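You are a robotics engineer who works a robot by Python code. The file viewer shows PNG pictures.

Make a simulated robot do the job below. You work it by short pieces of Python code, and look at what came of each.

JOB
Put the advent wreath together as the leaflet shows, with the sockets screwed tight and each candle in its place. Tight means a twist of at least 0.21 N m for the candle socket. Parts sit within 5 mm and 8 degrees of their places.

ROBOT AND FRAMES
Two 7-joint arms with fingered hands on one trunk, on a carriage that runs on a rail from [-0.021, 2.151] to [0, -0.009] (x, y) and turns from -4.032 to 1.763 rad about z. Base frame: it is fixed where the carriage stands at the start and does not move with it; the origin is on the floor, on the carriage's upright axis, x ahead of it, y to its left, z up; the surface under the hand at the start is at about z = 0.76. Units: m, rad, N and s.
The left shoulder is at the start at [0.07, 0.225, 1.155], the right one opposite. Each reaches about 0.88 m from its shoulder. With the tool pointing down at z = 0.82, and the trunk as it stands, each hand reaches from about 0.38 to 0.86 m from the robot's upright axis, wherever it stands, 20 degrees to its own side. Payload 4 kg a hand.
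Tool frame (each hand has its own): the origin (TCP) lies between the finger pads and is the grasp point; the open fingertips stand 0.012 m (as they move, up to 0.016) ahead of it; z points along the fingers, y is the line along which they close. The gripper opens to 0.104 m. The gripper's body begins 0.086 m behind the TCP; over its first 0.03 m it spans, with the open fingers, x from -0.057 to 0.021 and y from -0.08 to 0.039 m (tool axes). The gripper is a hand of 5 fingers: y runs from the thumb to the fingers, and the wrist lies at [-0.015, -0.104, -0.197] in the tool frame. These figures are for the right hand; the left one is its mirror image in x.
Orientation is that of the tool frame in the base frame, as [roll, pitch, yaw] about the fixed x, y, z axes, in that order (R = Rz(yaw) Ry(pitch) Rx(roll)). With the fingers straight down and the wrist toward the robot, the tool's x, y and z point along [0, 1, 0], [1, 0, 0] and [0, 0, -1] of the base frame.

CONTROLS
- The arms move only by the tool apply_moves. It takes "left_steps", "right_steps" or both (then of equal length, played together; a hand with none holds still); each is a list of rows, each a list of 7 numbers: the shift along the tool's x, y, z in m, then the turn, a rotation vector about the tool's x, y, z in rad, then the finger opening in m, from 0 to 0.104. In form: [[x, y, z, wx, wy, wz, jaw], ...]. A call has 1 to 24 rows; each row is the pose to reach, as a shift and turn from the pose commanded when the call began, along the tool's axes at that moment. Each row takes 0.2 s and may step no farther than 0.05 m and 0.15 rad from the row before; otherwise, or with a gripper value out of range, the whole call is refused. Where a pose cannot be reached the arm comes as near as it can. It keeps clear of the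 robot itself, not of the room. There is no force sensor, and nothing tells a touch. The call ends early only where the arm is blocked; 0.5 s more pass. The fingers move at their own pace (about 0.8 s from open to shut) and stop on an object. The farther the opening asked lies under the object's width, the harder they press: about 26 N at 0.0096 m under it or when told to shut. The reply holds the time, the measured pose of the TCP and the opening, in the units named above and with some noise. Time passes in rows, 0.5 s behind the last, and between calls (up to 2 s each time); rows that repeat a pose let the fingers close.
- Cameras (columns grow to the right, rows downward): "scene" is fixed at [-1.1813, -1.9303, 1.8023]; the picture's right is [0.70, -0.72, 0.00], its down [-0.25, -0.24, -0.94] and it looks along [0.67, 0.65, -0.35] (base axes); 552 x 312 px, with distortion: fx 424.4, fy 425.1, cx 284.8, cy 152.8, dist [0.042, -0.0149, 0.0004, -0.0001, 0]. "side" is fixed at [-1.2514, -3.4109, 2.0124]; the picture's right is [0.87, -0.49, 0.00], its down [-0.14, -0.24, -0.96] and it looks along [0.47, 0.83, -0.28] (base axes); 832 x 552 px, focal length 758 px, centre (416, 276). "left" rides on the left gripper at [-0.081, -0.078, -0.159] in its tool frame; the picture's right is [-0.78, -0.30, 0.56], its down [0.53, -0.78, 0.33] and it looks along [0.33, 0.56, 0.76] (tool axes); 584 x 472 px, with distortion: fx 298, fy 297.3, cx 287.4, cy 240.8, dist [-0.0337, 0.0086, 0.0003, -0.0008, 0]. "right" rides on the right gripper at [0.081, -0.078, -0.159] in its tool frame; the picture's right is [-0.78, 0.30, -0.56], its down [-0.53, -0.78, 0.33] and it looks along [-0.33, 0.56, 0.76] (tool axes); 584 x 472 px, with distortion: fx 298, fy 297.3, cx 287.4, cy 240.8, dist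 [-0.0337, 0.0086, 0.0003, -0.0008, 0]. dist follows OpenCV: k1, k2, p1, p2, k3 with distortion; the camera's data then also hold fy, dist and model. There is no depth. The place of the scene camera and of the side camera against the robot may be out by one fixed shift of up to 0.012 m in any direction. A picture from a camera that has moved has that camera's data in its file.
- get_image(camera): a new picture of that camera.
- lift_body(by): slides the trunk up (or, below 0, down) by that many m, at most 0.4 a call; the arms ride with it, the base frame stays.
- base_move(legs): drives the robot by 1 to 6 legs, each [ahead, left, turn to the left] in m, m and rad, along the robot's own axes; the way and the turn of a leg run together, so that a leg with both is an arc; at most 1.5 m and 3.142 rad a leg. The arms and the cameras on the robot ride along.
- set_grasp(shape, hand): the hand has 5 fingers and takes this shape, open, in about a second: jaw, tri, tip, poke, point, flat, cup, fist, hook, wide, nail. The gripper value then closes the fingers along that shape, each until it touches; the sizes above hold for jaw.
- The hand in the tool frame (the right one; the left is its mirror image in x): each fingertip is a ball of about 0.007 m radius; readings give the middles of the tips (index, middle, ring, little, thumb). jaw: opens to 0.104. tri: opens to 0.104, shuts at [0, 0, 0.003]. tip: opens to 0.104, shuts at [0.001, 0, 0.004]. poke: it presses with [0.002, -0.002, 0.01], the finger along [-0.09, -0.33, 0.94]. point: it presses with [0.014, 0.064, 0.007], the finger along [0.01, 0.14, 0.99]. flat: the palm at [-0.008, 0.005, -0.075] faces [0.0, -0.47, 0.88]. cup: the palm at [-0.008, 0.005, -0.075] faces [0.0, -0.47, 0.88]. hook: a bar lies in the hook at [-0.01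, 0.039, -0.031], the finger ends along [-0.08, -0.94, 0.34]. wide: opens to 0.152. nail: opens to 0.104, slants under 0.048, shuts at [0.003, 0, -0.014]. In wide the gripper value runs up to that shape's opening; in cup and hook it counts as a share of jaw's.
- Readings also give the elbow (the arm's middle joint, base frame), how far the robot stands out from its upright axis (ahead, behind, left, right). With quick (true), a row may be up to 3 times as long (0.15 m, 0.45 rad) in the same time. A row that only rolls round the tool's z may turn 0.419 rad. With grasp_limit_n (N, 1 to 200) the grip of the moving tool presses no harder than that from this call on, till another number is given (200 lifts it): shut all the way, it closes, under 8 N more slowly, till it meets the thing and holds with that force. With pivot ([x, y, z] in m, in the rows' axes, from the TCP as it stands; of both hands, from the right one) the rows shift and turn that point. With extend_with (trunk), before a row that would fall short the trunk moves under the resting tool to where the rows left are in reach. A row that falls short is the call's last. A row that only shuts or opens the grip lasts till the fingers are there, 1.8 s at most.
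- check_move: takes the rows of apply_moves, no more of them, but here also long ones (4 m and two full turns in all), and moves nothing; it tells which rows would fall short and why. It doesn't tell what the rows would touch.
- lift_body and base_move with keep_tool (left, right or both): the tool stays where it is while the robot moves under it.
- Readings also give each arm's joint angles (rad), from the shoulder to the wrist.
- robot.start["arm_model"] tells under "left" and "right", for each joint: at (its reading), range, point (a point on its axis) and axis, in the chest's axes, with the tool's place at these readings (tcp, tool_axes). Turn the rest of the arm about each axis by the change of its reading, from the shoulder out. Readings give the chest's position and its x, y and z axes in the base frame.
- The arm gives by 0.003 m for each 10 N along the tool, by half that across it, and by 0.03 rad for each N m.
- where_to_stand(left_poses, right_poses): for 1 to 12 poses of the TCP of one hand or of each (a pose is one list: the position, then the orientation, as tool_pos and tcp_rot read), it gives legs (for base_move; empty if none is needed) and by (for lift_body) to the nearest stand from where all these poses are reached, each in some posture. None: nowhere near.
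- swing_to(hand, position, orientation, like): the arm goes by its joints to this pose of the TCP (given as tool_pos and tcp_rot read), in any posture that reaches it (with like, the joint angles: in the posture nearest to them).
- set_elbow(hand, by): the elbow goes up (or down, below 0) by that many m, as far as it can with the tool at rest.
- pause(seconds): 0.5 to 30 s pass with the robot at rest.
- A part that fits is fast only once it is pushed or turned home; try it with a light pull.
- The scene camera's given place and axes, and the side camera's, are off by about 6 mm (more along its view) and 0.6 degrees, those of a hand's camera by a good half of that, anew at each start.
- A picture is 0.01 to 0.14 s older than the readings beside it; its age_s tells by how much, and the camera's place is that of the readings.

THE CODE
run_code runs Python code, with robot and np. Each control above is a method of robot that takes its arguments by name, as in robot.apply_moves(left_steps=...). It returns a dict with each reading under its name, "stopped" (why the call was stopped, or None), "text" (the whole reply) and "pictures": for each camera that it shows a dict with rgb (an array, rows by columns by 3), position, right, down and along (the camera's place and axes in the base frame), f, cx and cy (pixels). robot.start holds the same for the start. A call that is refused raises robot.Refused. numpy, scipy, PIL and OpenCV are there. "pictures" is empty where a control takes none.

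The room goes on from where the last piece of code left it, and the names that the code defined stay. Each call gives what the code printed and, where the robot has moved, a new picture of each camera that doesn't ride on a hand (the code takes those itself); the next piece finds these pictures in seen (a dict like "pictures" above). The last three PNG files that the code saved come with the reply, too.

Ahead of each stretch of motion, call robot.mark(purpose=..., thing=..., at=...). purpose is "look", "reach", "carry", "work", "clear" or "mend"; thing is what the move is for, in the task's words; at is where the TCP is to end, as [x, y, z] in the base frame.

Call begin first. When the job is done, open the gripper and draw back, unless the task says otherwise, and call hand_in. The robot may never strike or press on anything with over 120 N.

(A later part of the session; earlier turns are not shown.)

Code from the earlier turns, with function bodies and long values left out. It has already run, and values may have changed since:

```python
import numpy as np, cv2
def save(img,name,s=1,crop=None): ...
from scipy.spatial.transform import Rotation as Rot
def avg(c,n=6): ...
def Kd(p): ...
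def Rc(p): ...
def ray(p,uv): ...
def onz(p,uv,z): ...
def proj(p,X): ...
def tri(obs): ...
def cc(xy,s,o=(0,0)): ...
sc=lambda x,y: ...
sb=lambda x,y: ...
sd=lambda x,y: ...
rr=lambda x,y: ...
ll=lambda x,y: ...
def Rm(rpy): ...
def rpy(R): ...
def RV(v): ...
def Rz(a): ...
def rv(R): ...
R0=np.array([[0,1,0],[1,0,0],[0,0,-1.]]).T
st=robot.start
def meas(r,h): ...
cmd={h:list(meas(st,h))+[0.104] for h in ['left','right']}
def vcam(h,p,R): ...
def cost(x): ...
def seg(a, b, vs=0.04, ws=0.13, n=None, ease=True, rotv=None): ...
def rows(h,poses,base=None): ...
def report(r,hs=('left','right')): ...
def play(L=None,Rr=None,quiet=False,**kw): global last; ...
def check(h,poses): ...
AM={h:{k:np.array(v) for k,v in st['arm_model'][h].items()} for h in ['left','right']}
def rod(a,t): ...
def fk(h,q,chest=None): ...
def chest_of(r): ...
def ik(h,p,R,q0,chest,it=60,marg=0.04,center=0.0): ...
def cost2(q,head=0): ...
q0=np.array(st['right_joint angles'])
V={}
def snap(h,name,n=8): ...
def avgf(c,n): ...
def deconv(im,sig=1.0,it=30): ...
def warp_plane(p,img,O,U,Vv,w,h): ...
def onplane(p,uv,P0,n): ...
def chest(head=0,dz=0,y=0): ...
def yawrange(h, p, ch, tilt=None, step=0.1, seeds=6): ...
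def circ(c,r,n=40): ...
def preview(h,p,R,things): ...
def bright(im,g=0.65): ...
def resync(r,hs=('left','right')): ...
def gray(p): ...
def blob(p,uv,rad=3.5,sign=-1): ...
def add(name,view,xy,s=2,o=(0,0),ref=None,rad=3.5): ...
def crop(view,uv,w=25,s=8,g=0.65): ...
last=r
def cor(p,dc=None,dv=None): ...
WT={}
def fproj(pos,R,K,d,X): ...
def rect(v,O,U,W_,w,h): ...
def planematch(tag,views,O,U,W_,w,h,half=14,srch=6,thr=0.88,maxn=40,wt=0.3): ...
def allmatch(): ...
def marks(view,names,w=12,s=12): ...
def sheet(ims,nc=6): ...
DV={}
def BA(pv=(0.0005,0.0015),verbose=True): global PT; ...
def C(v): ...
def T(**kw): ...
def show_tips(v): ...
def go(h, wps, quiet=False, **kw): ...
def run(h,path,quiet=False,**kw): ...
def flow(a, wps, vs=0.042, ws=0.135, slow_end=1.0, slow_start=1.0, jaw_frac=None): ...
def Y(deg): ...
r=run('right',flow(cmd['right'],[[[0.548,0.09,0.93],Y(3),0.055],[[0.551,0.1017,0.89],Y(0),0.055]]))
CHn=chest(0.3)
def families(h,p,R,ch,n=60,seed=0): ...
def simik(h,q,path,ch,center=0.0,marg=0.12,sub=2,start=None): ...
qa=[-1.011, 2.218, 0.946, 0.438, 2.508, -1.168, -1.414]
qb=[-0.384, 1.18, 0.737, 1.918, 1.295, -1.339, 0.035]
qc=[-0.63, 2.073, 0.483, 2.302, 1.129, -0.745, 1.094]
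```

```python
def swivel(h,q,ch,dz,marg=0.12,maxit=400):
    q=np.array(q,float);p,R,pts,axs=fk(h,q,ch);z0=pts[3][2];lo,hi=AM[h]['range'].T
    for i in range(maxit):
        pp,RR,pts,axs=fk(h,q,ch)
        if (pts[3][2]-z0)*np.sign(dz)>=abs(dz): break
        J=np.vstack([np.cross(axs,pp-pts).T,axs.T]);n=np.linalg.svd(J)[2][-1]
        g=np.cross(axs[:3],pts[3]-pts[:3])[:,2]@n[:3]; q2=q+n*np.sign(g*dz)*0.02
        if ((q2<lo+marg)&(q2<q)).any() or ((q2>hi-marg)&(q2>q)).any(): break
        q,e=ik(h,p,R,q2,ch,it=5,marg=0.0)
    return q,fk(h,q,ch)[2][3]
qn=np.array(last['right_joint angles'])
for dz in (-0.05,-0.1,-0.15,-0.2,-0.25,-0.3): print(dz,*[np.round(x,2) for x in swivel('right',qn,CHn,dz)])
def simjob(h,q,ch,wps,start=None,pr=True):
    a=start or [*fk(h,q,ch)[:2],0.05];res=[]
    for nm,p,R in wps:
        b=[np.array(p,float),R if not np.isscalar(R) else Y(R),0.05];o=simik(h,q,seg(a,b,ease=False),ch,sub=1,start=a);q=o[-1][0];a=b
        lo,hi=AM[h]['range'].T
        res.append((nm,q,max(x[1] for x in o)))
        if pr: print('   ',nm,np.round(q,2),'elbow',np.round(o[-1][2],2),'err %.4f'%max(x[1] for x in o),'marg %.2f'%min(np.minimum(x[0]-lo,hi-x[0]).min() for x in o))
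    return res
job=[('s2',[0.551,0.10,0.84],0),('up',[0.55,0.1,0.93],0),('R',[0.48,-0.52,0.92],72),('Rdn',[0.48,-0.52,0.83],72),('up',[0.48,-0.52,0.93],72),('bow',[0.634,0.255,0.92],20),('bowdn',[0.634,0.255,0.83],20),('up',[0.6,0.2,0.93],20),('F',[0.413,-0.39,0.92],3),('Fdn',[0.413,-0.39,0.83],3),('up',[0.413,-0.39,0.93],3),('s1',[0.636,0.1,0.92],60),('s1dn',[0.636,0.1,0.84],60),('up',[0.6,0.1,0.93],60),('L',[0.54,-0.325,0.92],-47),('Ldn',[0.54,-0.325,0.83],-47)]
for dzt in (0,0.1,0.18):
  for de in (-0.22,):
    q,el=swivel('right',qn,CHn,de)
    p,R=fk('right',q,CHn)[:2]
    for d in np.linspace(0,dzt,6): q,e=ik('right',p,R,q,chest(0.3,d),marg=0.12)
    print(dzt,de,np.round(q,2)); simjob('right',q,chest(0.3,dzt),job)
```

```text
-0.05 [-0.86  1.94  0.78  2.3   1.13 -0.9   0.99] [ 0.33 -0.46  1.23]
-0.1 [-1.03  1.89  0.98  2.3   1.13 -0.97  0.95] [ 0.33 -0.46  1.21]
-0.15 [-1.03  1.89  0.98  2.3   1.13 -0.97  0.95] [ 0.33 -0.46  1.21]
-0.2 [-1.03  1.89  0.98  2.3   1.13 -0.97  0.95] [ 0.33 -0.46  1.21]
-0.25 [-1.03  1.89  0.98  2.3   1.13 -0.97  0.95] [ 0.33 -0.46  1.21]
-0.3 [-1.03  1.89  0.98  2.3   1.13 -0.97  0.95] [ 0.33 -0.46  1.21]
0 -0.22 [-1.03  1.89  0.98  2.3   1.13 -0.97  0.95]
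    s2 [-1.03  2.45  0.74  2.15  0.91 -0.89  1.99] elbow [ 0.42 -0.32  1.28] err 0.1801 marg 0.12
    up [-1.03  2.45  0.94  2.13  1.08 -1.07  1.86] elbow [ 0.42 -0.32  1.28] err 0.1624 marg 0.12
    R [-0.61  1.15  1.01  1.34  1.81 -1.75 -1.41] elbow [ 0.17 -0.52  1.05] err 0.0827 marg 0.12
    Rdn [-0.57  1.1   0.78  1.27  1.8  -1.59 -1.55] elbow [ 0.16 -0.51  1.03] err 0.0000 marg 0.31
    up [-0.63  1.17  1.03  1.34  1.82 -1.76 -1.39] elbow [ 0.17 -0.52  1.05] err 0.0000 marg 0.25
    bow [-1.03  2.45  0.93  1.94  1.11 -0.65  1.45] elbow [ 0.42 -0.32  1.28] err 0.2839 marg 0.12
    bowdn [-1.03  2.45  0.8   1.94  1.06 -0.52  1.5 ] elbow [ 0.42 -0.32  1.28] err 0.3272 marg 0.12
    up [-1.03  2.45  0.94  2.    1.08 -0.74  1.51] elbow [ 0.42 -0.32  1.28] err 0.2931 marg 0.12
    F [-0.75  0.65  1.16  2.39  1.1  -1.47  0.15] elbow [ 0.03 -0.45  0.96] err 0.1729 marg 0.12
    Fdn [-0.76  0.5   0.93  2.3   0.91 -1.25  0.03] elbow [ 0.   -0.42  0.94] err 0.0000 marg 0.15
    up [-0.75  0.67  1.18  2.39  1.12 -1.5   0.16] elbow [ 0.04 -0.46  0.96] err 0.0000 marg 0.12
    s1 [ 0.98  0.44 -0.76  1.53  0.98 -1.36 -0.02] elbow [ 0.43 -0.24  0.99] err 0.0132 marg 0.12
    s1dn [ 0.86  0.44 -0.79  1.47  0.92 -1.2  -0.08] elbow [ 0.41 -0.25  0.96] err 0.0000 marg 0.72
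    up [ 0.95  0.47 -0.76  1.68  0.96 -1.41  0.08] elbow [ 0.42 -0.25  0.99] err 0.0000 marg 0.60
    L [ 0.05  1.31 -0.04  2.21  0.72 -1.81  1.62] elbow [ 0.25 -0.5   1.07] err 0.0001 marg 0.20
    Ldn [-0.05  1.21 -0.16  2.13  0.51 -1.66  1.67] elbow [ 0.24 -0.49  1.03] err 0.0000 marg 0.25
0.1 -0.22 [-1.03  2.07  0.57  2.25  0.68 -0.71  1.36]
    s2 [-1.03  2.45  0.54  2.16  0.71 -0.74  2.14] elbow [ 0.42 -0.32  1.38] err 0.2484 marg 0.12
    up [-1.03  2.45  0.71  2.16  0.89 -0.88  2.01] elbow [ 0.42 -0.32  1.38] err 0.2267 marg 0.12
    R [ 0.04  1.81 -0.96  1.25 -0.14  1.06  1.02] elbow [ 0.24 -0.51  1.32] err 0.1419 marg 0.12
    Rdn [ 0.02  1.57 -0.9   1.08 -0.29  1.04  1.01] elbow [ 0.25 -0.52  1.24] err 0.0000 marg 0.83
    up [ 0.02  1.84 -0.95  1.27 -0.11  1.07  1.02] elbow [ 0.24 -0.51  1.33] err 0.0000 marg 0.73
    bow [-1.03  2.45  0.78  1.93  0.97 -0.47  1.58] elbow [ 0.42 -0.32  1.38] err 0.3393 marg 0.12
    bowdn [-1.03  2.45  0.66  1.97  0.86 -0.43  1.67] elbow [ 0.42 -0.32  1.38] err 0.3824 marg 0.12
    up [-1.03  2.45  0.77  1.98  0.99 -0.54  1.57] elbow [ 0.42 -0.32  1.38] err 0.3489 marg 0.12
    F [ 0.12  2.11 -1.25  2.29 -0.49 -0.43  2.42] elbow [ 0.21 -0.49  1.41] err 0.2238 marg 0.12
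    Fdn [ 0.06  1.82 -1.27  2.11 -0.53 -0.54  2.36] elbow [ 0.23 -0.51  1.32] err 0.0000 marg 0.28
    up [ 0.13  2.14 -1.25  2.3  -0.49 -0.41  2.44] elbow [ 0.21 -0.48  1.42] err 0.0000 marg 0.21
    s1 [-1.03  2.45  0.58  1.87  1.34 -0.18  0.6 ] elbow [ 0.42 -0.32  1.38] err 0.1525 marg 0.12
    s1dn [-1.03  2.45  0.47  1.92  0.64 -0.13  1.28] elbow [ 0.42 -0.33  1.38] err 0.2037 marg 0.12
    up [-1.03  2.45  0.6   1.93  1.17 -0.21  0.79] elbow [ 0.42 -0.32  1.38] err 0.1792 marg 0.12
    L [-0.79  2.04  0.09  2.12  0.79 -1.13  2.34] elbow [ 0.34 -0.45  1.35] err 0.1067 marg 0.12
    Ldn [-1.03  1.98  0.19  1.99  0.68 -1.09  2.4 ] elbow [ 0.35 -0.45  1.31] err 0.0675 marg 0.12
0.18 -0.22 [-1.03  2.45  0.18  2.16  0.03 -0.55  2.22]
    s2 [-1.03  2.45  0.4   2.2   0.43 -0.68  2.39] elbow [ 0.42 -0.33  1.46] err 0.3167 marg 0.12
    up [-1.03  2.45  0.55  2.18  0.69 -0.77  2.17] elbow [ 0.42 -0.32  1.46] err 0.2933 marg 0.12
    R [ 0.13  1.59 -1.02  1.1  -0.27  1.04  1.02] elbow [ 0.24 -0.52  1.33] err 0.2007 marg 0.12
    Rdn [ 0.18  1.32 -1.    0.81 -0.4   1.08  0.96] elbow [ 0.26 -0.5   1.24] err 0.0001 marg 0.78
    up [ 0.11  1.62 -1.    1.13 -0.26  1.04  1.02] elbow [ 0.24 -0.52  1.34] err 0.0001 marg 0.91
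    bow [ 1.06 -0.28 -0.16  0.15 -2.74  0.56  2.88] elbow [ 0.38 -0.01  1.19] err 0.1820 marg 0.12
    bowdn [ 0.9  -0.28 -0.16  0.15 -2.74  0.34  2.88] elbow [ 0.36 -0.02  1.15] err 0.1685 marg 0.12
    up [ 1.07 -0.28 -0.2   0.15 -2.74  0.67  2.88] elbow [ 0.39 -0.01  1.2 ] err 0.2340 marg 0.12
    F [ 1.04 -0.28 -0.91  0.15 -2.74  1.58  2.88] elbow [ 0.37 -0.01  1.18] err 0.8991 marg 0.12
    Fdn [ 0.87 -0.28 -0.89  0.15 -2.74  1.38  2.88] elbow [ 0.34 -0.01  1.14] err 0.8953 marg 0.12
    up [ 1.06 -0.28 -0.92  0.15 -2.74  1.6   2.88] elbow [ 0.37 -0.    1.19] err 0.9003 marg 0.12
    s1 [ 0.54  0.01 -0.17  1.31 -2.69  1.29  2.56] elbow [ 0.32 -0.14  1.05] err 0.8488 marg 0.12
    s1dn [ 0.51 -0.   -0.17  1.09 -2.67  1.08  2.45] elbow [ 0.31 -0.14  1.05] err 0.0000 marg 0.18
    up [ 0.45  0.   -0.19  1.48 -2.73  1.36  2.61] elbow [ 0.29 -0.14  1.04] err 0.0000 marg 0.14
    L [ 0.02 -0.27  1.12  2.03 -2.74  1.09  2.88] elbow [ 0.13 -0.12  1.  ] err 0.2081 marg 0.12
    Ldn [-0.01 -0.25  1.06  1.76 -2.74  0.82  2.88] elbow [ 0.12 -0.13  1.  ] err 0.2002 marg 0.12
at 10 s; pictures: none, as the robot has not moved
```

```python
def fam(h,p,R,ch,elz):
    fs=[f for f in families(h,p,R,ch,40) if f[0][1]<1.5 and f[0][5]<0 and abs(f[0][6])<2.3]
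    q,el,m=min(fs,key=lambda f:abs(f[1][2]-elz)); return swivel(h,q,ch,elz-el[2])[0]
for head,dzt,elz in [(0.3,0,1.02),(0.3,0.1,1.1),(0.3,0.15,1.15),(0.3,0.2,1.18)]:
    ch=chest(head,dzt);q=fam('right',[0.551,0.10,0.89],Y(0),ch,elz)
    print(head,dzt,elz,np.round(q,2)); simjob('right',q,ch,job)
```

```text
0.3 0 1.02 [ 1.11  0.43 -1.24  1.87  0.54 -1.79  1.47]
    s2 [ 1.04  0.44 -1.29  1.82  0.46 -1.7   1.5 ] elbow [ 0.43 -0.23  1.  ] err 0.0000 marg 0.26
    up [ 1.17  0.42 -1.19  1.89  0.6  -1.86  1.45] elbow [ 0.45 -0.22  1.04] err 0.0000 marg 0.15
    R [ 1.09  1.87 -1.41  1.34  2.44 -1.32 -1.67] elbow [ 0.17 -0.53  1.19] err 0.0002 marg 0.21
    Rdn [ 1.07  1.76 -1.64  1.27  2.57 -1.16 -1.86] elbow [ 0.19 -0.53  1.18] err 0.0000 marg 0.29
    up [ 1.11  1.87 -1.39  1.34  2.43 -1.35 -1.65] elbow [ 0.16 -0.53  1.19] err 0.0000 marg 0.35
    bow [ 1.29  0.06 -1.22  1.17  0.64 -1.39  0.98] elbow [ 0.45 -0.1   1.07] err 0.0001 marg 0.42
    bowdn [ 1.17  0.04 -1.29  1.09  0.56 -1.23  1.02] elbow [ 0.43 -0.1   1.03] err 0.0000 marg 0.44
    up [ 1.25  0.24 -1.21  1.51  0.65 -1.51  1.06] elbow [ 0.46 -0.16  1.05] err 0.0000 marg 0.49
    F [ 0.92  2.31 -1.44  2.39  1.11 -0.44  0.74] elbow [ 0.05 -0.5   1.29] err 0.0455 marg 0.12
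    Fdn [ 1.18  2.13 -1.86  2.3   0.63 -0.47  0.99] elbow [ 0.07 -0.52  1.21] err 0.0000 marg 0.15
    up [ 0.86  2.33 -1.38  2.39  1.16 -0.41  0.73] elbow [ 0.05 -0.49  1.3 ] err 0.0001 marg 0.12
    s1 [ 1.18  0.57 -1.09  1.53  1.16 -1.16  0.09] elbow [ 0.45 -0.27  1.05] err 0.0132 marg 0.12
    s1dn [ 1.06  0.56 -1.13  1.47  1.09 -1.02  0.06] elbow [ 0.43 -0.27  1.02] err 0.0000 marg 0.92
    up [ 1.17  0.61 -1.09  1.68  1.13 -1.2   0.21] elbow [ 0.44 -0.29  1.05] err 0.0000 marg 0.81
    L [ 0.83  1.54 -0.95  2.21  0.85 -1.64  1.79] elbow [ 0.26 -0.51  1.14] err 0.0000 marg 0.26
    Ldn [ 0.7   1.47 -1.08  2.13  0.66 -1.49  1.92] elbow [ 0.27 -0.5   1.12] err 0.0000 marg 0.32
0.3 0.1 1.1 [ 1.05  0.44 -1.44  1.76  0.45 -1.57  1.59]
    s2 [ 0.99  0.42 -1.49  1.67  0.38 -1.48  1.62] elbow [ 0.42 -0.23  1.08] err 0.0000 marg 0.48
    up [ 1.1   0.45 -1.4   1.82  0.51 -1.65  1.57] elbow [ 0.44 -0.24  1.12] err 0.0000 marg 0.36
    R [ 1.19  1.75 -1.76  1.25  2.55 -1.15 -1.86] elbow [ 0.19 -0.53  1.27] err 0.0002 marg 0.30
    Rdn [ 1.64  1.62 -2.45  1.14  2.74 -1.01 -2.06] elbow [ 0.23 -0.52  1.24] err 0.0129 marg 0.12
    up [ 1.72  1.81 -2.08  1.27  2.33 -1.25 -1.73] elbow [ 0.17 -0.53  1.24] err 0.0002 marg 0.21
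    bow [ 1.4   0.05 -1.74  1.08  0.88 -1.04  1.24] elbow [ 0.45 -0.09  1.19] err 0.0002 marg 0.45
    bowdn [ 1.25 -0.03 -1.8   0.88  0.79 -0.89  1.26] elbow [ 0.43 -0.07  1.14] err 0.0000 marg 0.38
    up [ 1.44  0.25 -1.77  1.43  0.81 -1.13  1.39] elbow [ 0.47 -0.16  1.21] err 0.0002 marg 0.48
    F [ 1.26  2.12 -1.94  2.29  0.62 -0.48  0.97] elbow [ 0.07 -0.53  1.3 ] err 0.0072 marg 0.12
    Fdn [ 1.6   2.01 -2.43  2.11  0.24 -0.45  1.2 ] elbow [ 0.1  -0.53  1.24] err 0.0000 marg 0.13
    up [ 1.19  2.13 -1.87  2.3   0.64 -0.47  0.97] elbow [ 0.07 -0.52  1.31] err 0.0000 marg 0.21
    s1 [ 1.43  0.59 -1.76  1.45  1.35 -0.65  0.21] elbow [ 0.46 -0.27  1.21] err 0.0001 marg 0.18
    s1dn [ 1.29  0.53 -1.8   1.31  1.31 -0.52  0.17] elbow [ 0.46 -0.26  1.17] err 0.0000 marg 0.77
    up [ 1.45  0.64 -1.77  1.61  1.22 -0.68  0.39] elbow [ 0.46 -0.29  1.22] err 0.0000 marg 0.77
    L [ 1.26  1.46 -1.71  2.12  0.67 -1.43  1.99] elbow [ 0.28 -0.5   1.24] err 0.0000 marg 0.35
    Ldn [ 1.12  1.33 -1.82  1.96  0.52 -1.29  2.16] elbow [ 0.31 -0.48  1.21] err 0.0000 marg 0.44
0.3 0.15 1.15 [ 1.07  0.43 -1.59  1.67  0.43 -1.45  1.69]
    s2 [ 1.    0.39 -1.63  1.56  0.37 -1.35  1.72] elbow [ 0.42 -0.22  1.13] err 0.0000 marg 0.61
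    up [ 1.12  0.45 -1.55  1.75  0.49 -1.52  1.67] elbow [ 0.44 -0.23  1.17] err 0.0000 marg 0.49
    R [ 1.33  1.67 -2.04  1.17  2.67 -1.08 -1.98] elbow [ 0.22 -0.52  1.3 ] err 0.0002 marg 0.20
    Rdn [ 1.56  1.6  -2.45  1.21  2.74 -0.87 -2.06] elbow [ 0.24 -0.52  1.29] err 0.0586 marg 0.12
    up [ 1.7   1.72 -2.28  1.19  2.51 -1.13 -1.89] elbow [ 0.2  -0.53  1.29] err 0.0278 marg 0.12
    bow [ 1.31  0.02 -1.75  0.98  0.81 -0.97  1.25] elbow [ 0.44 -0.08  1.21] err 0.0002 marg 0.33
    bowdn [ 1.15 -0.1  -1.8   0.69  0.76 -0.79  1.22] elbow [ 0.41 -0.05  1.16] err 0.0001 marg 0.30
    up [ 1.34  0.22 -1.78  1.36  0.73 -1.07  1.41] elbow [ 0.46 -0.15  1.22] err 0.0001 marg 0.44
    F [ 1.18  1.99 -2.05  2.2   0.18 -0.42  1.4 ] elbow [ 0.12 -0.53  1.34] err 0.0000 marg 0.19
    Fdn [ 1.34  1.73 -2.45  1.99 -0.4  -0.47  2.03] elbow [ 0.19 -0.53  1.3 ] err 0.0001 marg 0.12
    up [ 1.02  1.99 -1.92  2.22  0.13 -0.41  1.5 ] elbow [ 0.13 -0.53  1.36] err 0.0001 marg 0.29
    s1 [ 1.29  0.56 -1.69  1.37  1.27 -0.62  0.17] elbow [ 0.45 -0.27  1.22] err 0.0001 marg 0.26
    s1dn [ 1.16  0.48 -1.72  1.19  1.29 -0.49  0.08] elbow [ 0.45 -0.24  1.18] err 0.0001 marg 0.85
    up [ 1.3   0.61 -1.7   1.54  1.13 -0.66  0.35] elbow [ 0.45 -0.28  1.22] err 0.0001 marg 0.84
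    L [ 0.96  1.4  -1.53  2.04  0.57 -1.37  2.05] elbow [ 0.29 -0.49  1.26] err 0.0000 marg 0.43
    Ldn [ 0.84  1.26 -1.61  1.84  0.44 -1.24  2.18] elbow [ 0.32 -0.47  1.22] err 0.0000 marg 0.53
0.3 0.2 1.18 [ 1.    0.39 -1.63  1.56  0.37 -1.35  1.72]
    s2 [ 0.94  0.35 -1.66  1.42  0.31 -1.25  1.75] elbow [ 0.41 -0.21  1.16] err 0.0000 marg 0.70
    up [ 1.05  0.42 -1.6   1.65  0.42 -1.43  1.7 ] elbow [ 0.43 -0.23  1.2 ] err 0.0000 marg 0.58
    R [ 1.62  1.62 -2.45  1.16  2.74 -0.98 -2.06] elbow [ 0.23 -0.52  1.34] err 0.0218 marg 0.12
    Rdn [ 1.48  1.55 -2.45  1.26  2.74 -0.74 -2.05] elbow [ 0.25 -0.51  1.34] err 0.1059 marg 0.12
    up [ 1.64  1.62 -2.45  1.14  2.74 -1.01 -2.06] elbow [ 0.23 -0.52  1.34] err 0.0742 marg 0.12
    bow [ 1.18 -0.03 -1.69  0.85  0.7  -0.91  1.2 ] elbow [ 0.42 -0.07  1.22] err 0.0003 marg 0.12
    bowdn [ 1.02 -0.25 -1.7   0.32  0.73 -0.62  1.05] elbow [ 0.36 -0.01  1.18] err 0.0002 marg 0.15
    up [ 1.21  0.2  -1.73  1.26  0.62 -1.03  1.38] elbow [ 0.45 -0.15  1.23] err 0.0003 marg 0.38
    F [ 0.99  1.81 -2.05  2.09 -0.28 -0.45  1.93] elbow [ 0.18 -0.53  1.38] err 0.0001 marg 0.31
    Fdn [ 1.05  1.52 -2.34  1.85 -0.65 -0.59  2.43] elbow [ 0.25 -0.51  1.33] err 0.0000 marg 0.23
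    up [ 1.06  1.85 -2.08  2.11 -0.19 -0.44  1.81] elbow [ 0.16 -0.53  1.38] err 0.0001 marg 0.26
    s1 [ 1.45  0.43 -2.15  1.26  1.48 -0.3   0.24] elbow [ 0.47 -0.22  1.31] err 0.0002 marg 0.37
    s1dn [ 1.24  0.35 -2.09  1.02  1.64 -0.23 -0.03] elbow [ 0.45 -0.2   1.24] err 0.0002 marg 0.42
    up [ 1.5   0.47 -2.19  1.44  1.12 -0.32  0.64] elbow [ 0.47 -0.24  1.32] err 0.0001 marg 0.33
    L [ 1.09  1.32 -1.8   1.94  0.51 -1.27  2.17] elbow [ 0.31 -0.48  1.3 ] err 0.0002 marg 0.47
    Ldn [ 0.95  1.15 -1.86  1.7   0.41 -1.14  2.32] elbow [ 0.34 -0.45  1.26] err 0.0000 marg 0.65
at 10 s; pictures: none, as the robot has not moved
```

```python
ch=chest(0.3,0.08)
for tp,yw,elz in [([0.53,0.08,0.98],-10,1.10),([0.53,0.08,0.98],-10,1.14),([0.53,0.08,0.95],-10,1.08)]:
    qt=fam('right',tp,Y(yw),ch,elz); print(np.round(qt,2))
    for s in np.linspace(0,1,9):
        p,R,pts,_=fk('right',qn+(qt-qn)*s,ch); print('   ',np.round(p,3),np.round(R[:,2],2),np.round(pts[3],2))
job2=[('s2',[0.551,0.10,0.84],-15),('up',[0.55,0.1,0.93],-15),('mid',[0.57,-0.25,0.95],20),('R',[0.48,-0.52,0.92],57),('Rdn',[0.48,-0.52,0.83],57),('up',[0.48,-0.52,0.93],57),('mid',[0.57,-0.2,0.95],30),('bow',[0.634,0.255,0.92],10),('bowdn',[0.634,0.255,0.83],10),('up',[0.6,0.2,0.93],10),('mid',[0.55,-0.15,0.94],0),('F',[0.413,-0.39,0.90],-7),('Fdn',[0.413,-0.39,0.83],-7),('up',[0.45,-0.35,0.93],-7),('s1',[0.636,0.1,0.92],70),('s1dn',[0.636,0.1,0.84],70),('up',[0.6,0.1,0.93],70),('L',[0.54,-0.325,0.92],-37),('Ldn',[0.54,-0.325,0.83],-37)]
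simjob('right',fam('right',[0.53,0.08,0.98],Y(-10),ch,1.1),ch,job2);
```

```text
[ 1.12  0.43 -1.24  1.94  0.55 -1.96  1.65]
    [ 0.519 -0.1    1.04 ] [-0.01 -0.   -1.  ] [ 0.33 -0.44  1.36]
    [ 0.553 -0.186  1.038] [ 0.02  0.02 -1.  ] [ 0.29 -0.49  1.32]
    [ 0.561 -0.24   1.013] [-0.    0.08 -1.  ] [ 0.26 -0.51  1.26]
    [ 0.559 -0.249  0.973] [-0.05  0.16 -0.99] [ 0.25 -0.51  1.19]
    [ 0.555 -0.214  0.934] [-0.11  0.23 -0.97] [ 0.27 -0.49  1.13]
    [ 0.553 -0.147  0.913] [-0.17  0.26 -0.95] [ 0.31 -0.44  1.08]
    [ 0.549 -0.066  0.915] [-0.2   0.22 -0.96] [ 0.36 -0.38  1.06]
    [0.541 0.013 0.939] [-0.15  0.13 -0.98] [ 0.41 -0.31  1.07]
    [0.53 0.08 0.98] [ 0.  0. -1.] [ 0.44 -0.23  1.1 ]
[ 1.25  0.46 -1.39  1.94  0.68 -1.88  1.77]
    [ 0.519 -0.1    1.04 ] [-0.01 -0.   -1.  ] [ 0.33 -0.44  1.36]
    [ 0.551 -0.185  1.038] [ 0.01  0.04 -1.  ] [ 0.28 -0.49  1.32]
    [ 0.558 -0.235  1.012] [-0.02  0.12 -0.99] [ 0.26 -0.51  1.27]
    [ 0.555 -0.238  0.972] [-0.07  0.22 -0.97] [ 0.25 -0.51  1.2 ]
    [ 0.551 -0.196  0.936] [-0.14  0.3  -0.94] [ 0.28 -0.49  1.14]
    [ 0.547 -0.126  0.917] [-0.2   0.32 -0.93] [ 0.32 -0.44  1.09]
    [ 0.542 -0.047  0.921] [-0.23  0.27 -0.94] [ 0.37 -0.38  1.08]
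    [0.534 0.025 0.943] [-0.17  0.15 -0.97] [ 0.42 -0.31  1.09]
    [0.53 0.08 0.98] [ 0.  0. -1.] [ 0.46 -0.23  1.14]
[ 1.05  0.43 -1.25  1.92  0.48 -1.92  1.64]
    [ 0.519 -0.1    1.04 ] [-0.01 -0.   -1.  ] [ 0.33 -0.44  1.36]
    [ 0.554 -0.187  1.035] [ 0.02  0.01 -1.  ] [ 0.29 -0.49  1.32]
    [ 0.562 -0.242  1.007] [-0.    0.07 -1.  ] [ 0.26 -0.51  1.26]
    [ 0.559 -0.254  0.963] [-0.05  0.14 -0.99] [ 0.25 -0.51  1.19]
    [ 0.554 -0.221  0.921] [-0.11  0.21 -0.97] [ 0.27 -0.49  1.13]
    [ 0.551 -0.155  0.894] [-0.17  0.23 -0.96] [ 0.3  -0.44  1.08]
    [ 0.547 -0.073  0.891] [-0.19  0.2  -0.96] [ 0.35 -0.38  1.05]
    [0.54  0.009 0.911] [-0.15  0.12 -0.98] [ 0.4  -0.31  1.05]
    [0.53 0.08 0.95] [ 0. -0. -1.] [ 0.44 -0.23  1.08]
    s2 [ 0.97  0.35 -1.41  1.64  0.38 -1.7   1.77] elbow [ 0.42 -0.21  1.05] err 0.0000 marg 0.12
    up [ 1.09  0.36 -1.31  1.76  0.49 -1.87  1.72] elbow [ 0.44 -0.21  1.09] err 0.0000 marg 0.13
    mid [ 0.96  1.57 -1.24  2.08  1.02 -0.77  0.69] elbow [ 0.25 -0.51  1.23] err 0.0002 marg 0.19
    R [ 1.19  1.86 -1.71  1.39  2.53 -0.99 -1.61] elbow [ 0.16 -0.53  1.26] err 0.0002 marg 0.33
    Rdn [ 1.42  1.71 -2.17  1.25  2.74 -0.87 -1.85] elbow [ 0.2  -0.53  1.23] err 0.0001 marg 0.12
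    up [ 1.39  1.88 -1.81  1.4   2.4  -1.05 -1.53] elbow [ 0.15 -0.53  1.25] err 0.0001 marg 0.28
    mid [ 1.16  1.47 -1.42  2.07  1.08 -0.78  0.56] elbow [ 0.28 -0.5   1.22] err 0.0002 marg 0.44
    bow [ 1.27  0.01 -1.44  1.06  0.63 -1.3   1.26] elbow [ 0.44 -0.08  1.14] err 0.0001 marg 0.42
    bowdn [ 1.15 -0.05 -1.5   0.88  0.55 -1.12  1.29] elbow [ 0.42 -0.07  1.1 ] err 0.0000 marg 0.36
    up [ 1.25  0.21 -1.44  1.43  0.62 -1.43  1.36] elbow [ 0.45 -0.15  1.13] err 0.0001 marg 0.46
    mid [ 1.1   1.25 -1.39  2.22  0.65 -1.3   1.41] elbow [ 0.34 -0.46  1.18] err 0.0000 marg 0.29
    F [ 0.9   2.05 -1.73  2.33  0.26 -0.56  1.58] elbow [ 0.12 -0.52  1.32] err 0.0000 marg 0.13
    Fdn [ 1.05  1.89 -2.02  2.2  -0.03 -0.59  1.8 ] elbow [ 0.15 -0.53  1.27] err 0.0000 marg 0.24
    up [ 0.95  1.97 -1.56  2.37  0.53 -0.74  1.43] elbow [ 0.14 -0.53  1.3 ] err 0.0000 marg 0.14
    s1 [ 1.23  0.59 -1.38  1.4   1.4  -0.88 -0.17] elbow [ 0.45 -0.28  1.14] err 0.0000 marg 0.14
    s1dn [ 1.11  0.54 -1.41  1.28  1.38 -0.75 -0.26] elbow [ 0.44 -0.26  1.1 ] err 0.0000 marg 0.94
    up [ 1.23  0.64 -1.4   1.57  1.32 -0.89 -0.02] elbow [ 0.45 -0.29  1.14] err 0.0000 marg 0.95
    L [ 0.94  1.54 -1.34  2.17  0.66 -1.34  1.79] elbow [ 0.26 -0.51  1.22] err 0.0000 marg 0.32
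    Ldn [ 0.82  1.42 -1.45  2.02  0.47 -1.22  1.94] elbow [ 0.28 -0.5   1.19] err 0.0000 marg 0.39
at 10 s; pictures: none, as the robot has not moved
```

```python
robot.mark(purpose='reach',thing='cone sprig',at=[0.551,0.102,0.84])
r=robot.lift_body(by=0.08); last=r; print(r['chest position'],r['right_tool_pos'],r['left_tool_pos'],r['stopped'])
cmd['left'][0]=cmd['left'][0]+[0,0,0.08]
tp=np.array([0.54,0.09,0.96]); qt=fam('right',tp,Y(-12),ch,1.1); print(qt)
r=robot.swing_to(hand='right',position=[float(v) for v in tp],orientation=[float(v) for v in rpy(Y(-12))],like=[float(v) for v in qt]); last=r
cmd['right'][0]=tp;cmd['right'][1]=Y(-12);report(r);print(r['text'])
snap('right','r4',12)
save(bright(V['r4']['rgb']),'a.png',2)
```

```text
[0.0003, -0.0002, 1.2363] [0.5192, -0.0985, 1.038] [0.3926, 0.4881, 1.0293] None
[ 1.1226  0.4019 -1.2901  1.8624  0.5425 -1.9114  1.6927]
left pos [0.3919 0.4886 1.0307] err mm [-1.4  0.6  0.7] rot err [0.002 0.002 0.006] gap 0.1037 q [0.504, 1.091, -0.23, 1.885, 1.349, -1.353, -0.166]
right pos [0.539  0.0899 0.9599] err mm [-1.  -0.1 -0.1] rot err [-0.003  0.001 -0.001] gap 0.0699 q [1.189, 0.417, -1.37, 1.861, 0.609, -1.874, 1.754]
time_s: 16.3
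left_tool_pos: [0.3919, 0.4886, 1.0307]
left_tcp_rot: [-3.139, -0.001, 1.277]
left_finger_gap: 0.1037
left_shape: jaw
left_fingertips: [[-0.0062, 0.0585, 0.0033], [0.0114, 0.0593, 0.0039], [0.0281, 0.0595, -0.0004], [0.0431, 0.0568, -0.0187], [0.0003, -0.0592, 0.0008]]
left_joint angles: [0.504, 1.091, -0.23, 1.885, 1.349, -1.353, -0.166]
left_elbow: [0.0002, 0.5522, 1.1044]
right_tool_pos: [0.539, 0.0899, 0.9599]
right_tcp_rot: [-3.141, 0.003, 1.36]
right_finger_gap: 0.0699
right_shape: tri
right_fingertips: [[0.0095, 0.0426, 0.0047], [-0.0085, 0.0425, 0.004], [-0.0256, -0.0081, -0.0565], [-0.0364, -0.0076, -0.0628], [0.0006, -0.0433, 0.003]]
right_joint angles: [1.189, 0.417, -1.37, 1.861, 0.609, -1.874, 1.754]
right_elbow: [0.4535, -0.2209, 1.1225]
trunk travel left (down, up): [-0.731, 0.209]
robot x, y, heading: [0.0023, -0.0013, 0.301]
stands out: [0.803, 0.228, 2.307, 0.409]
chest position: [0.0001, 0.0001, 1.2367]
chest axes: [[0.9548, 0.2972, 0.0], [-0.2972, 0.9548, 0.0], [0.0, 0.0, 1.0]]
at 16 s; pictures: scene, side, a.png
```

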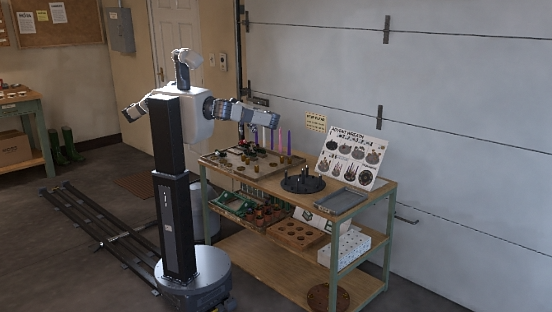

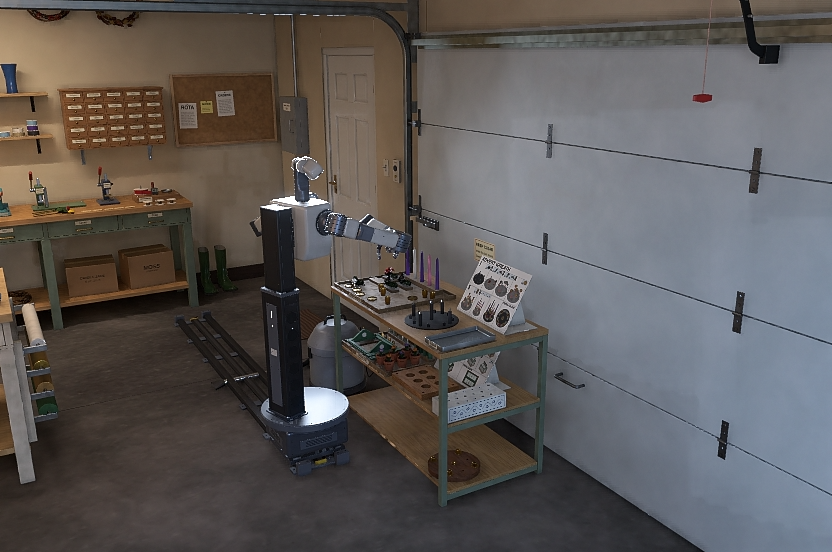

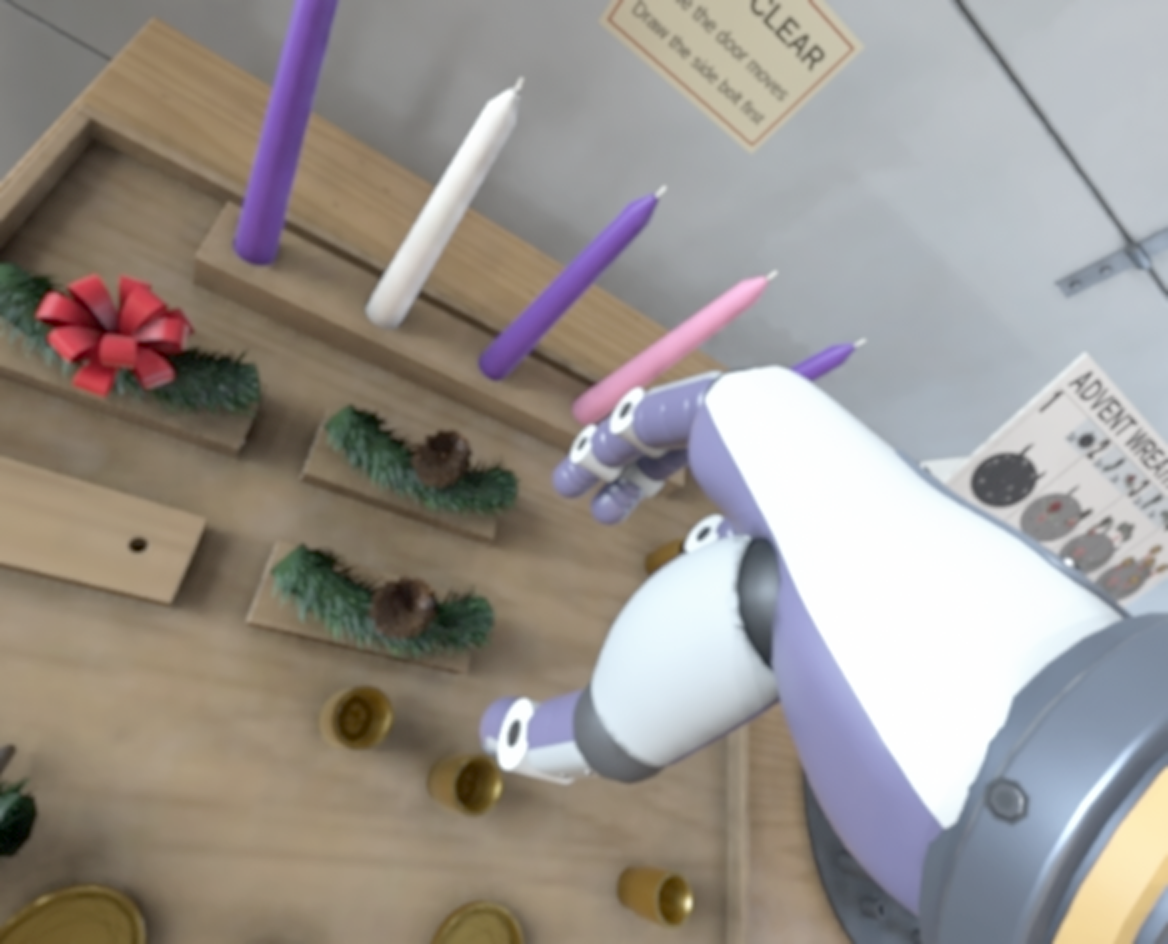

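```python
add('h1','r4',(138,544),ref=-1,rad=5.5)
for n,xy in dict(w4=(521,78),w3=(665,186),w2=(777,271),w1=(865,340),sBL=(601,19),sBR=(753,151),TL=(1084,351)).items(): add(n,'r4',xy)
for n,d in dict(e1=dict(r3=(158,194),l1=(854,376),l2=(921,128),r4=(171,602)),e2=dict(r3=(234,185),l1=(783,363),l2=(865,115),r4=(206,519)),e3=dict(r3=(191,243),l1=(884,320),r4=(247,621))).items():
    for v,xy in d.items(): add(n,v,xy)
    WT[n]=1.0
def allmatch():
    U=(PT['TR']-PT['TL'])/420;W_=(PT['BL']-PT['TL'])/300
    planematch('lf_',[v for v in V if V[v]['hand']=='right' and v in DV],PT['TL'],U,W_,420,300,wt=0.2)
    planematch('sg_',[v for v in V if v in DV],np.array([1.0915,0.10,1.02]),np.array([0,-.0015,0]),np.array([0,0,-.0015]),160,112,half=11,srch=4,thr=0.85,wt=0.2)
BA(verbose=False);allmatch();BA()
print('cone2',T(r3=(281,272),l1=(888,170),r4=(403,608)))
print('cone1',T(r3=(415,250),l1=(745,170),r4=(442,458)))
print('bow',T(r3=(285,42),l1=(635,392),l2=(720,115),r4=(115,335)))
save(bright(V['r4']['rgb']),'b.png',9,(110,190,280,390))
save(bright(V['r4']['rgb']),'c.png',9,(0,110,150,240))
```

```text
lf_ 56 {'leaf': 55, 'r0': 10, 'r1': 48, 'r2': 3, 'r3': 0, 'r4': 12}
sg_ 20 {'leaf': 1, 'r0': 1, 'l0': 17, 'r1': 0, 'l1': 4, 'r2': 0, 'l2': 0, 'r3': 20, 'r4': 9}
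DC [-1.8512  4.4945  3.069   0.5016 -1.0415  0.5571] [ 2.8238  0.4781 -1.2939  1.7895  2.8236  3.4159]
sd [1.26 1.14 1.55 1.76 2.03 1.58 1.1  1.   1.43 1.61 1.31 1.3 ]
l0 27 med 0.04 dv [ 0.15  0.07  0.31 -0.17  0.85  0.75] [('sBR', [-0.6, -1.0])]
l1 13 med 0.14 dv [-0.22  0.19 -0.21 -0.29 -1.03 -0.73] [('e3', [-1.1, 0.8])]
l2 5 med 0.22 dv [ 0.02 -0.13 -0.01  0.53  0.04  0.06] [('e2', [-1.2, 0.3])]
leaf 60 med 0.02 dv [ 0.14 -0.23 -0.    1.25  0.22 -0.09] []
r0 23 med 0.11 dv [-0.23 -0.37 -0.06  1.57 -1.36  1.35] []
r1 58 med 0.03 dv [ 0.08  0.21  0.47 -1.35  0.57 -0.22] []
r2 13 med 0.09 dv [-0.15  0.49 -0.22 -1.84 -0.74 -0.24] []
r3 33 med 0.04 dv [ 0.09  0.   -0.35  0.46  0.26 -0.37] [('e1', [0.9, -0.8])]
r4 32 med 0.06 dv [ 0.15 -0.08  0.12  0.16  1.44  0.05] [('e3', [1.7, 0.7])]
cone2 (array([0.5525, 0.1015, 0.8363]), [0.0005, 0.0007, 0.0003])
cone1 (array([0.6379, 0.102 , 0.8357]), [0.0001, 0.0003, 0.0002])
bow (array([0.6334, 0.2562, 0.8347]), [0.0009, 0.0005, 0.0003, 0.0009])
at 16 s; pictures: b.png, c.png
```

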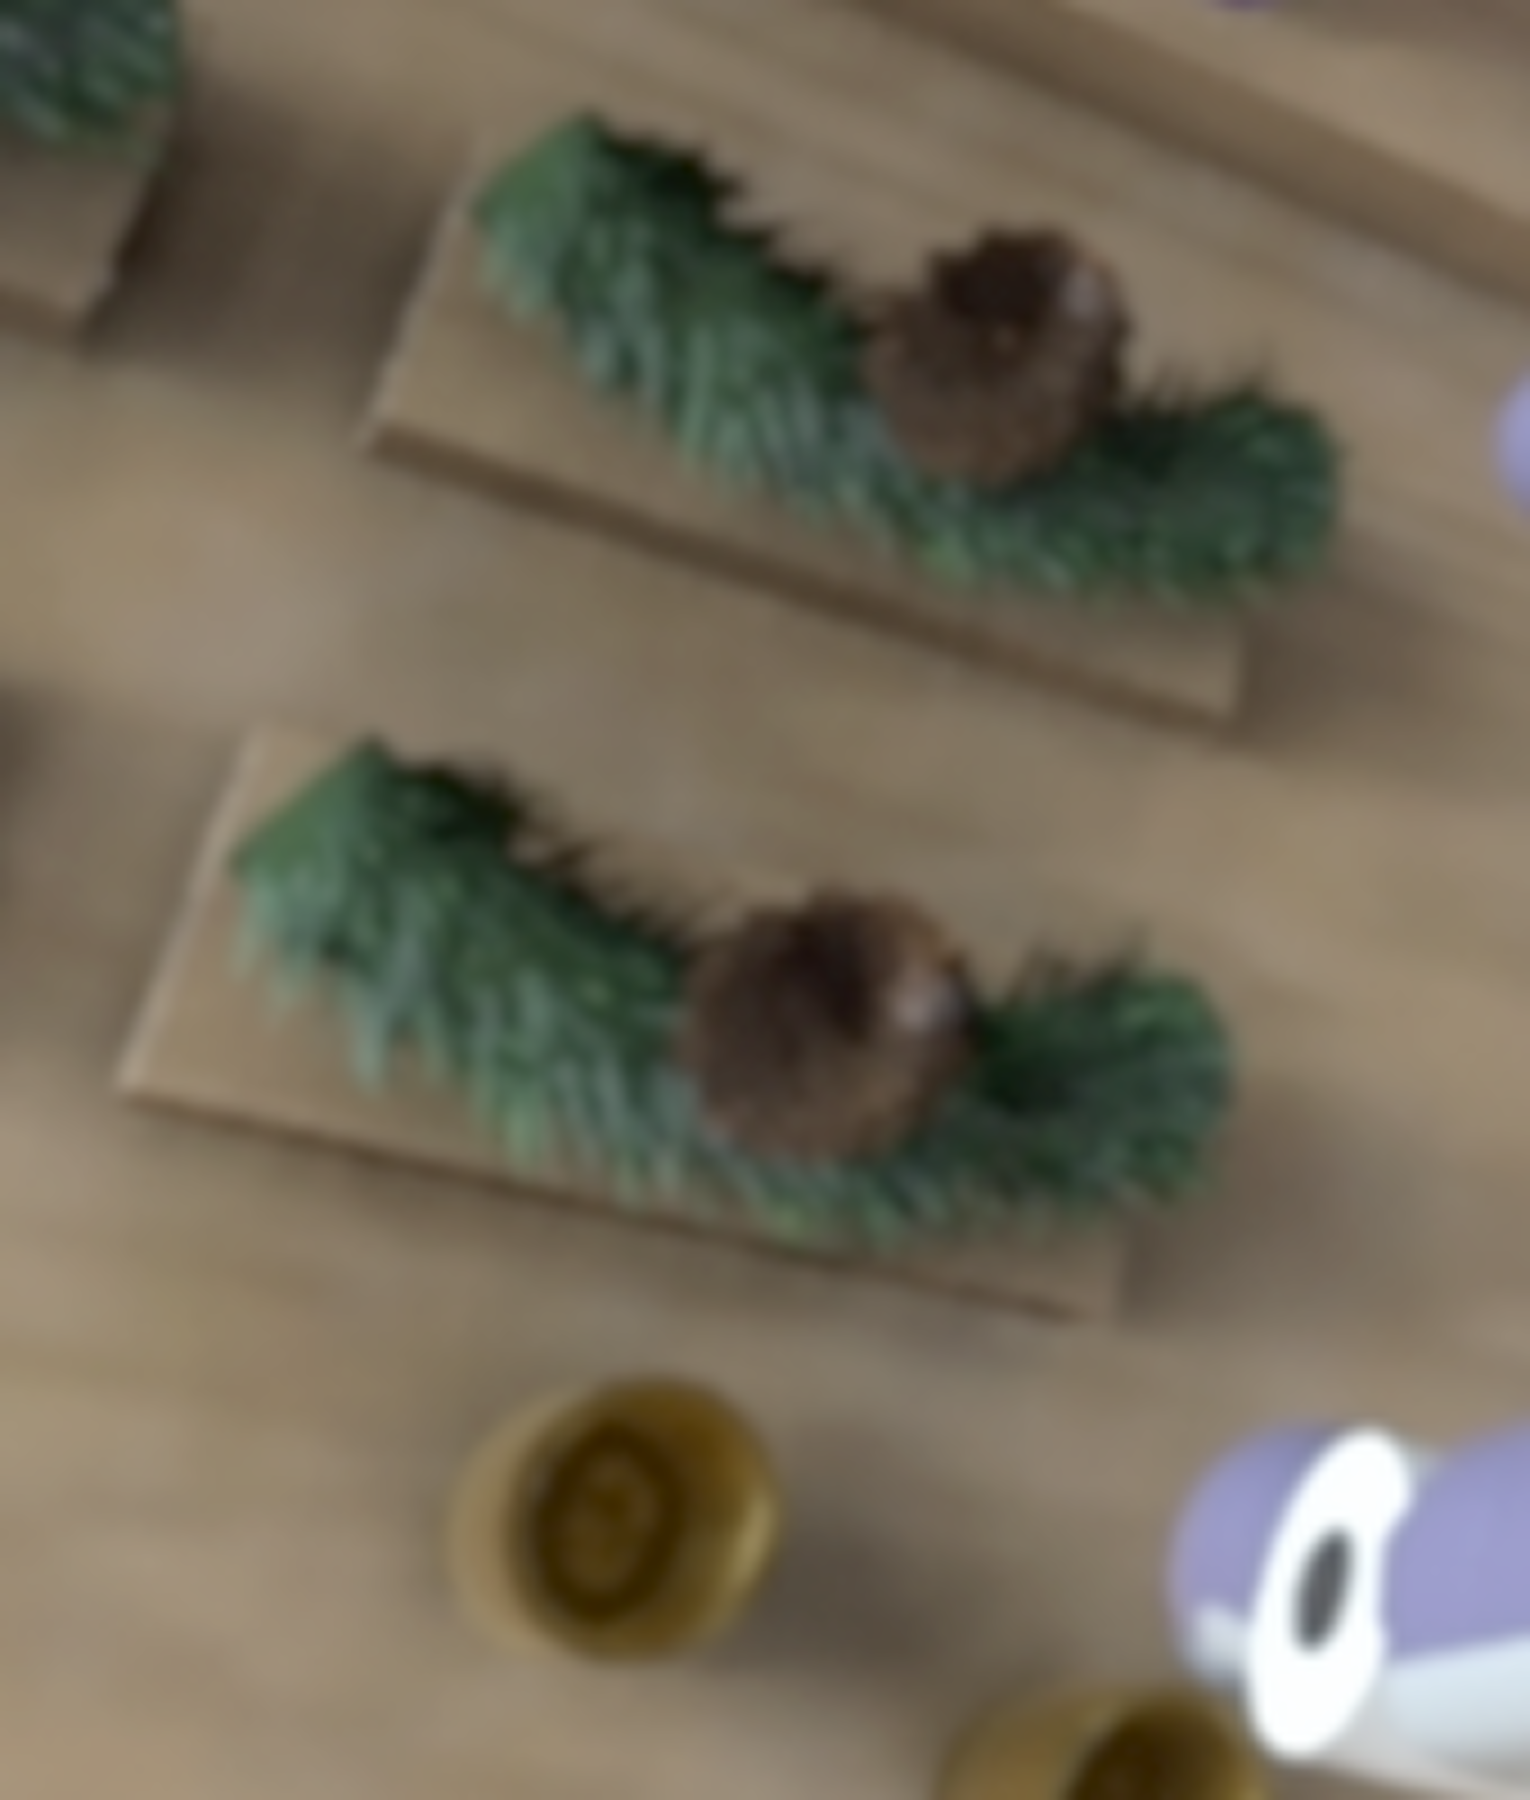

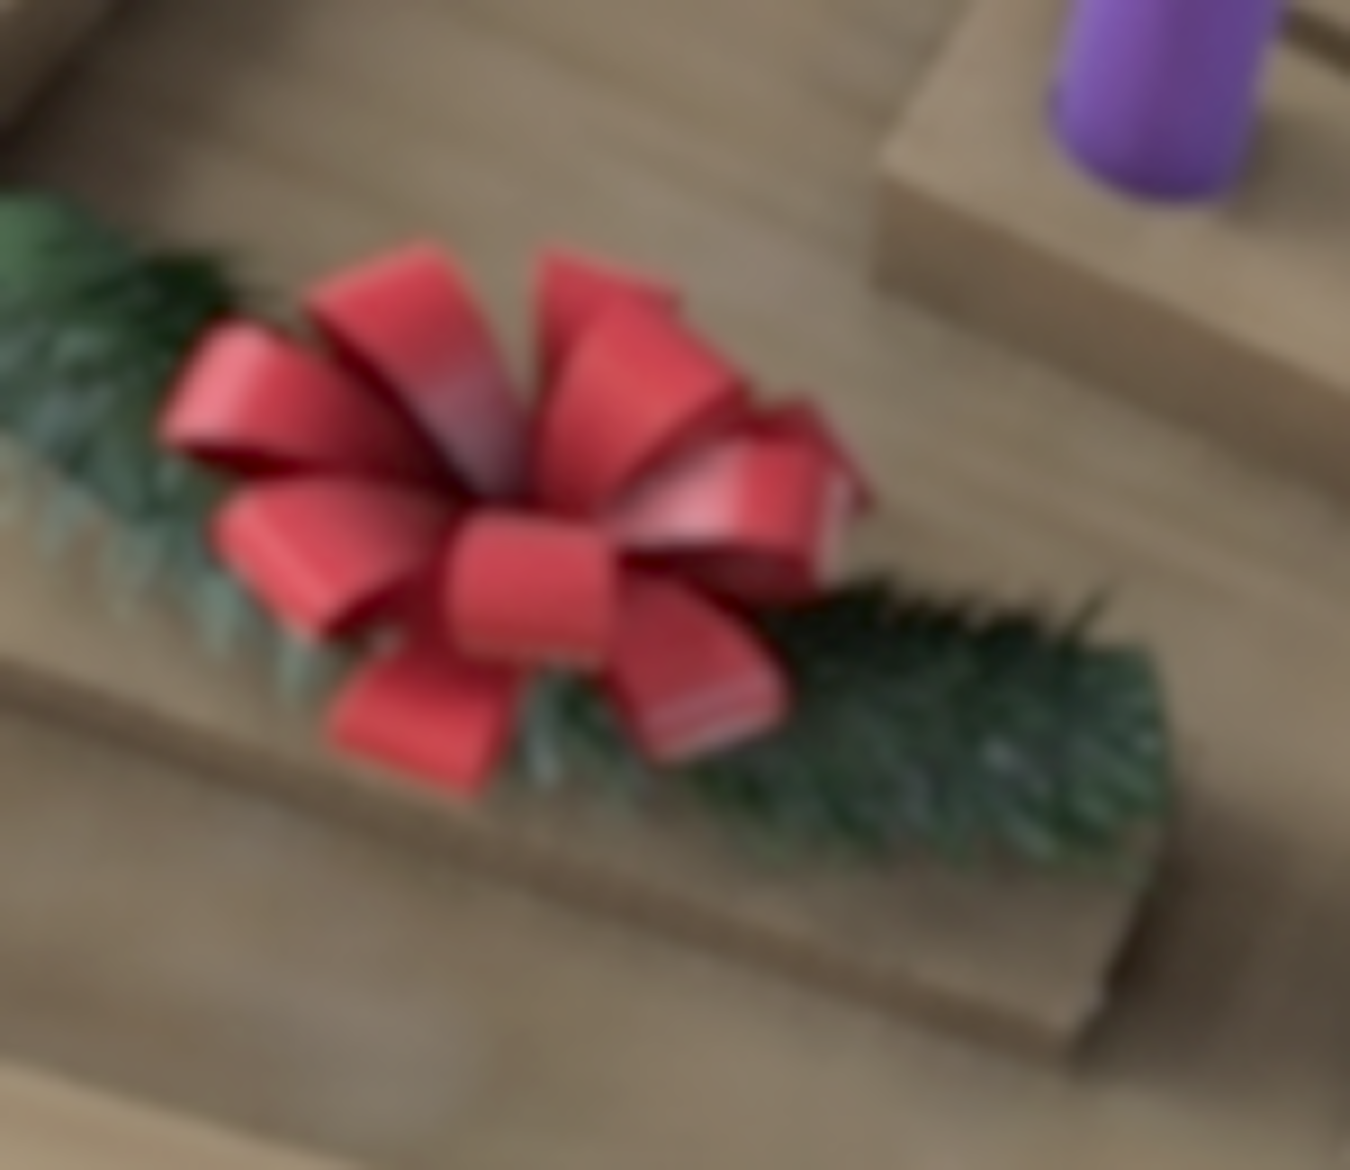

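```python
cmd['right'][2]=0.07
Rg=Y(-12); g=np.array([0.5525,0.1015,0.8355])-Rg@np.array([0.0003,0.001,0.004])
r=run('right',flow(cmd['right'],[[g+[0,0,0.05],Rg,0.05],[g,Rg,0.05]],vs=0.03))
print(r['right_fingertips'])
snap('right','s2A',12)
save(bright(V['s2A']['rgb']),'a.png',2)
save(show_tips('s2A'),'b.png',1,(500,700,1600,1750))
```

```text
right pos [0.5501 0.1026 0.8373] err mm [-1.4  1.2 -2.2] rot err [-0.    -0.001 -0.   ] gap 0.0499 q [1.044, 0.365, -1.506, 1.648, 0.443, -1.637, 1.808]
[[0.0096, 0.03, 0.005], [-0.0086, 0.0318, 0.004], [-0.0257, -0.007, -0.0561], [-0.0364, -0.0076, -0.0628], [0.0005, -0.0332, 0.0034]]
at 18 s; pictures: scene, side, a.png, b.png
```

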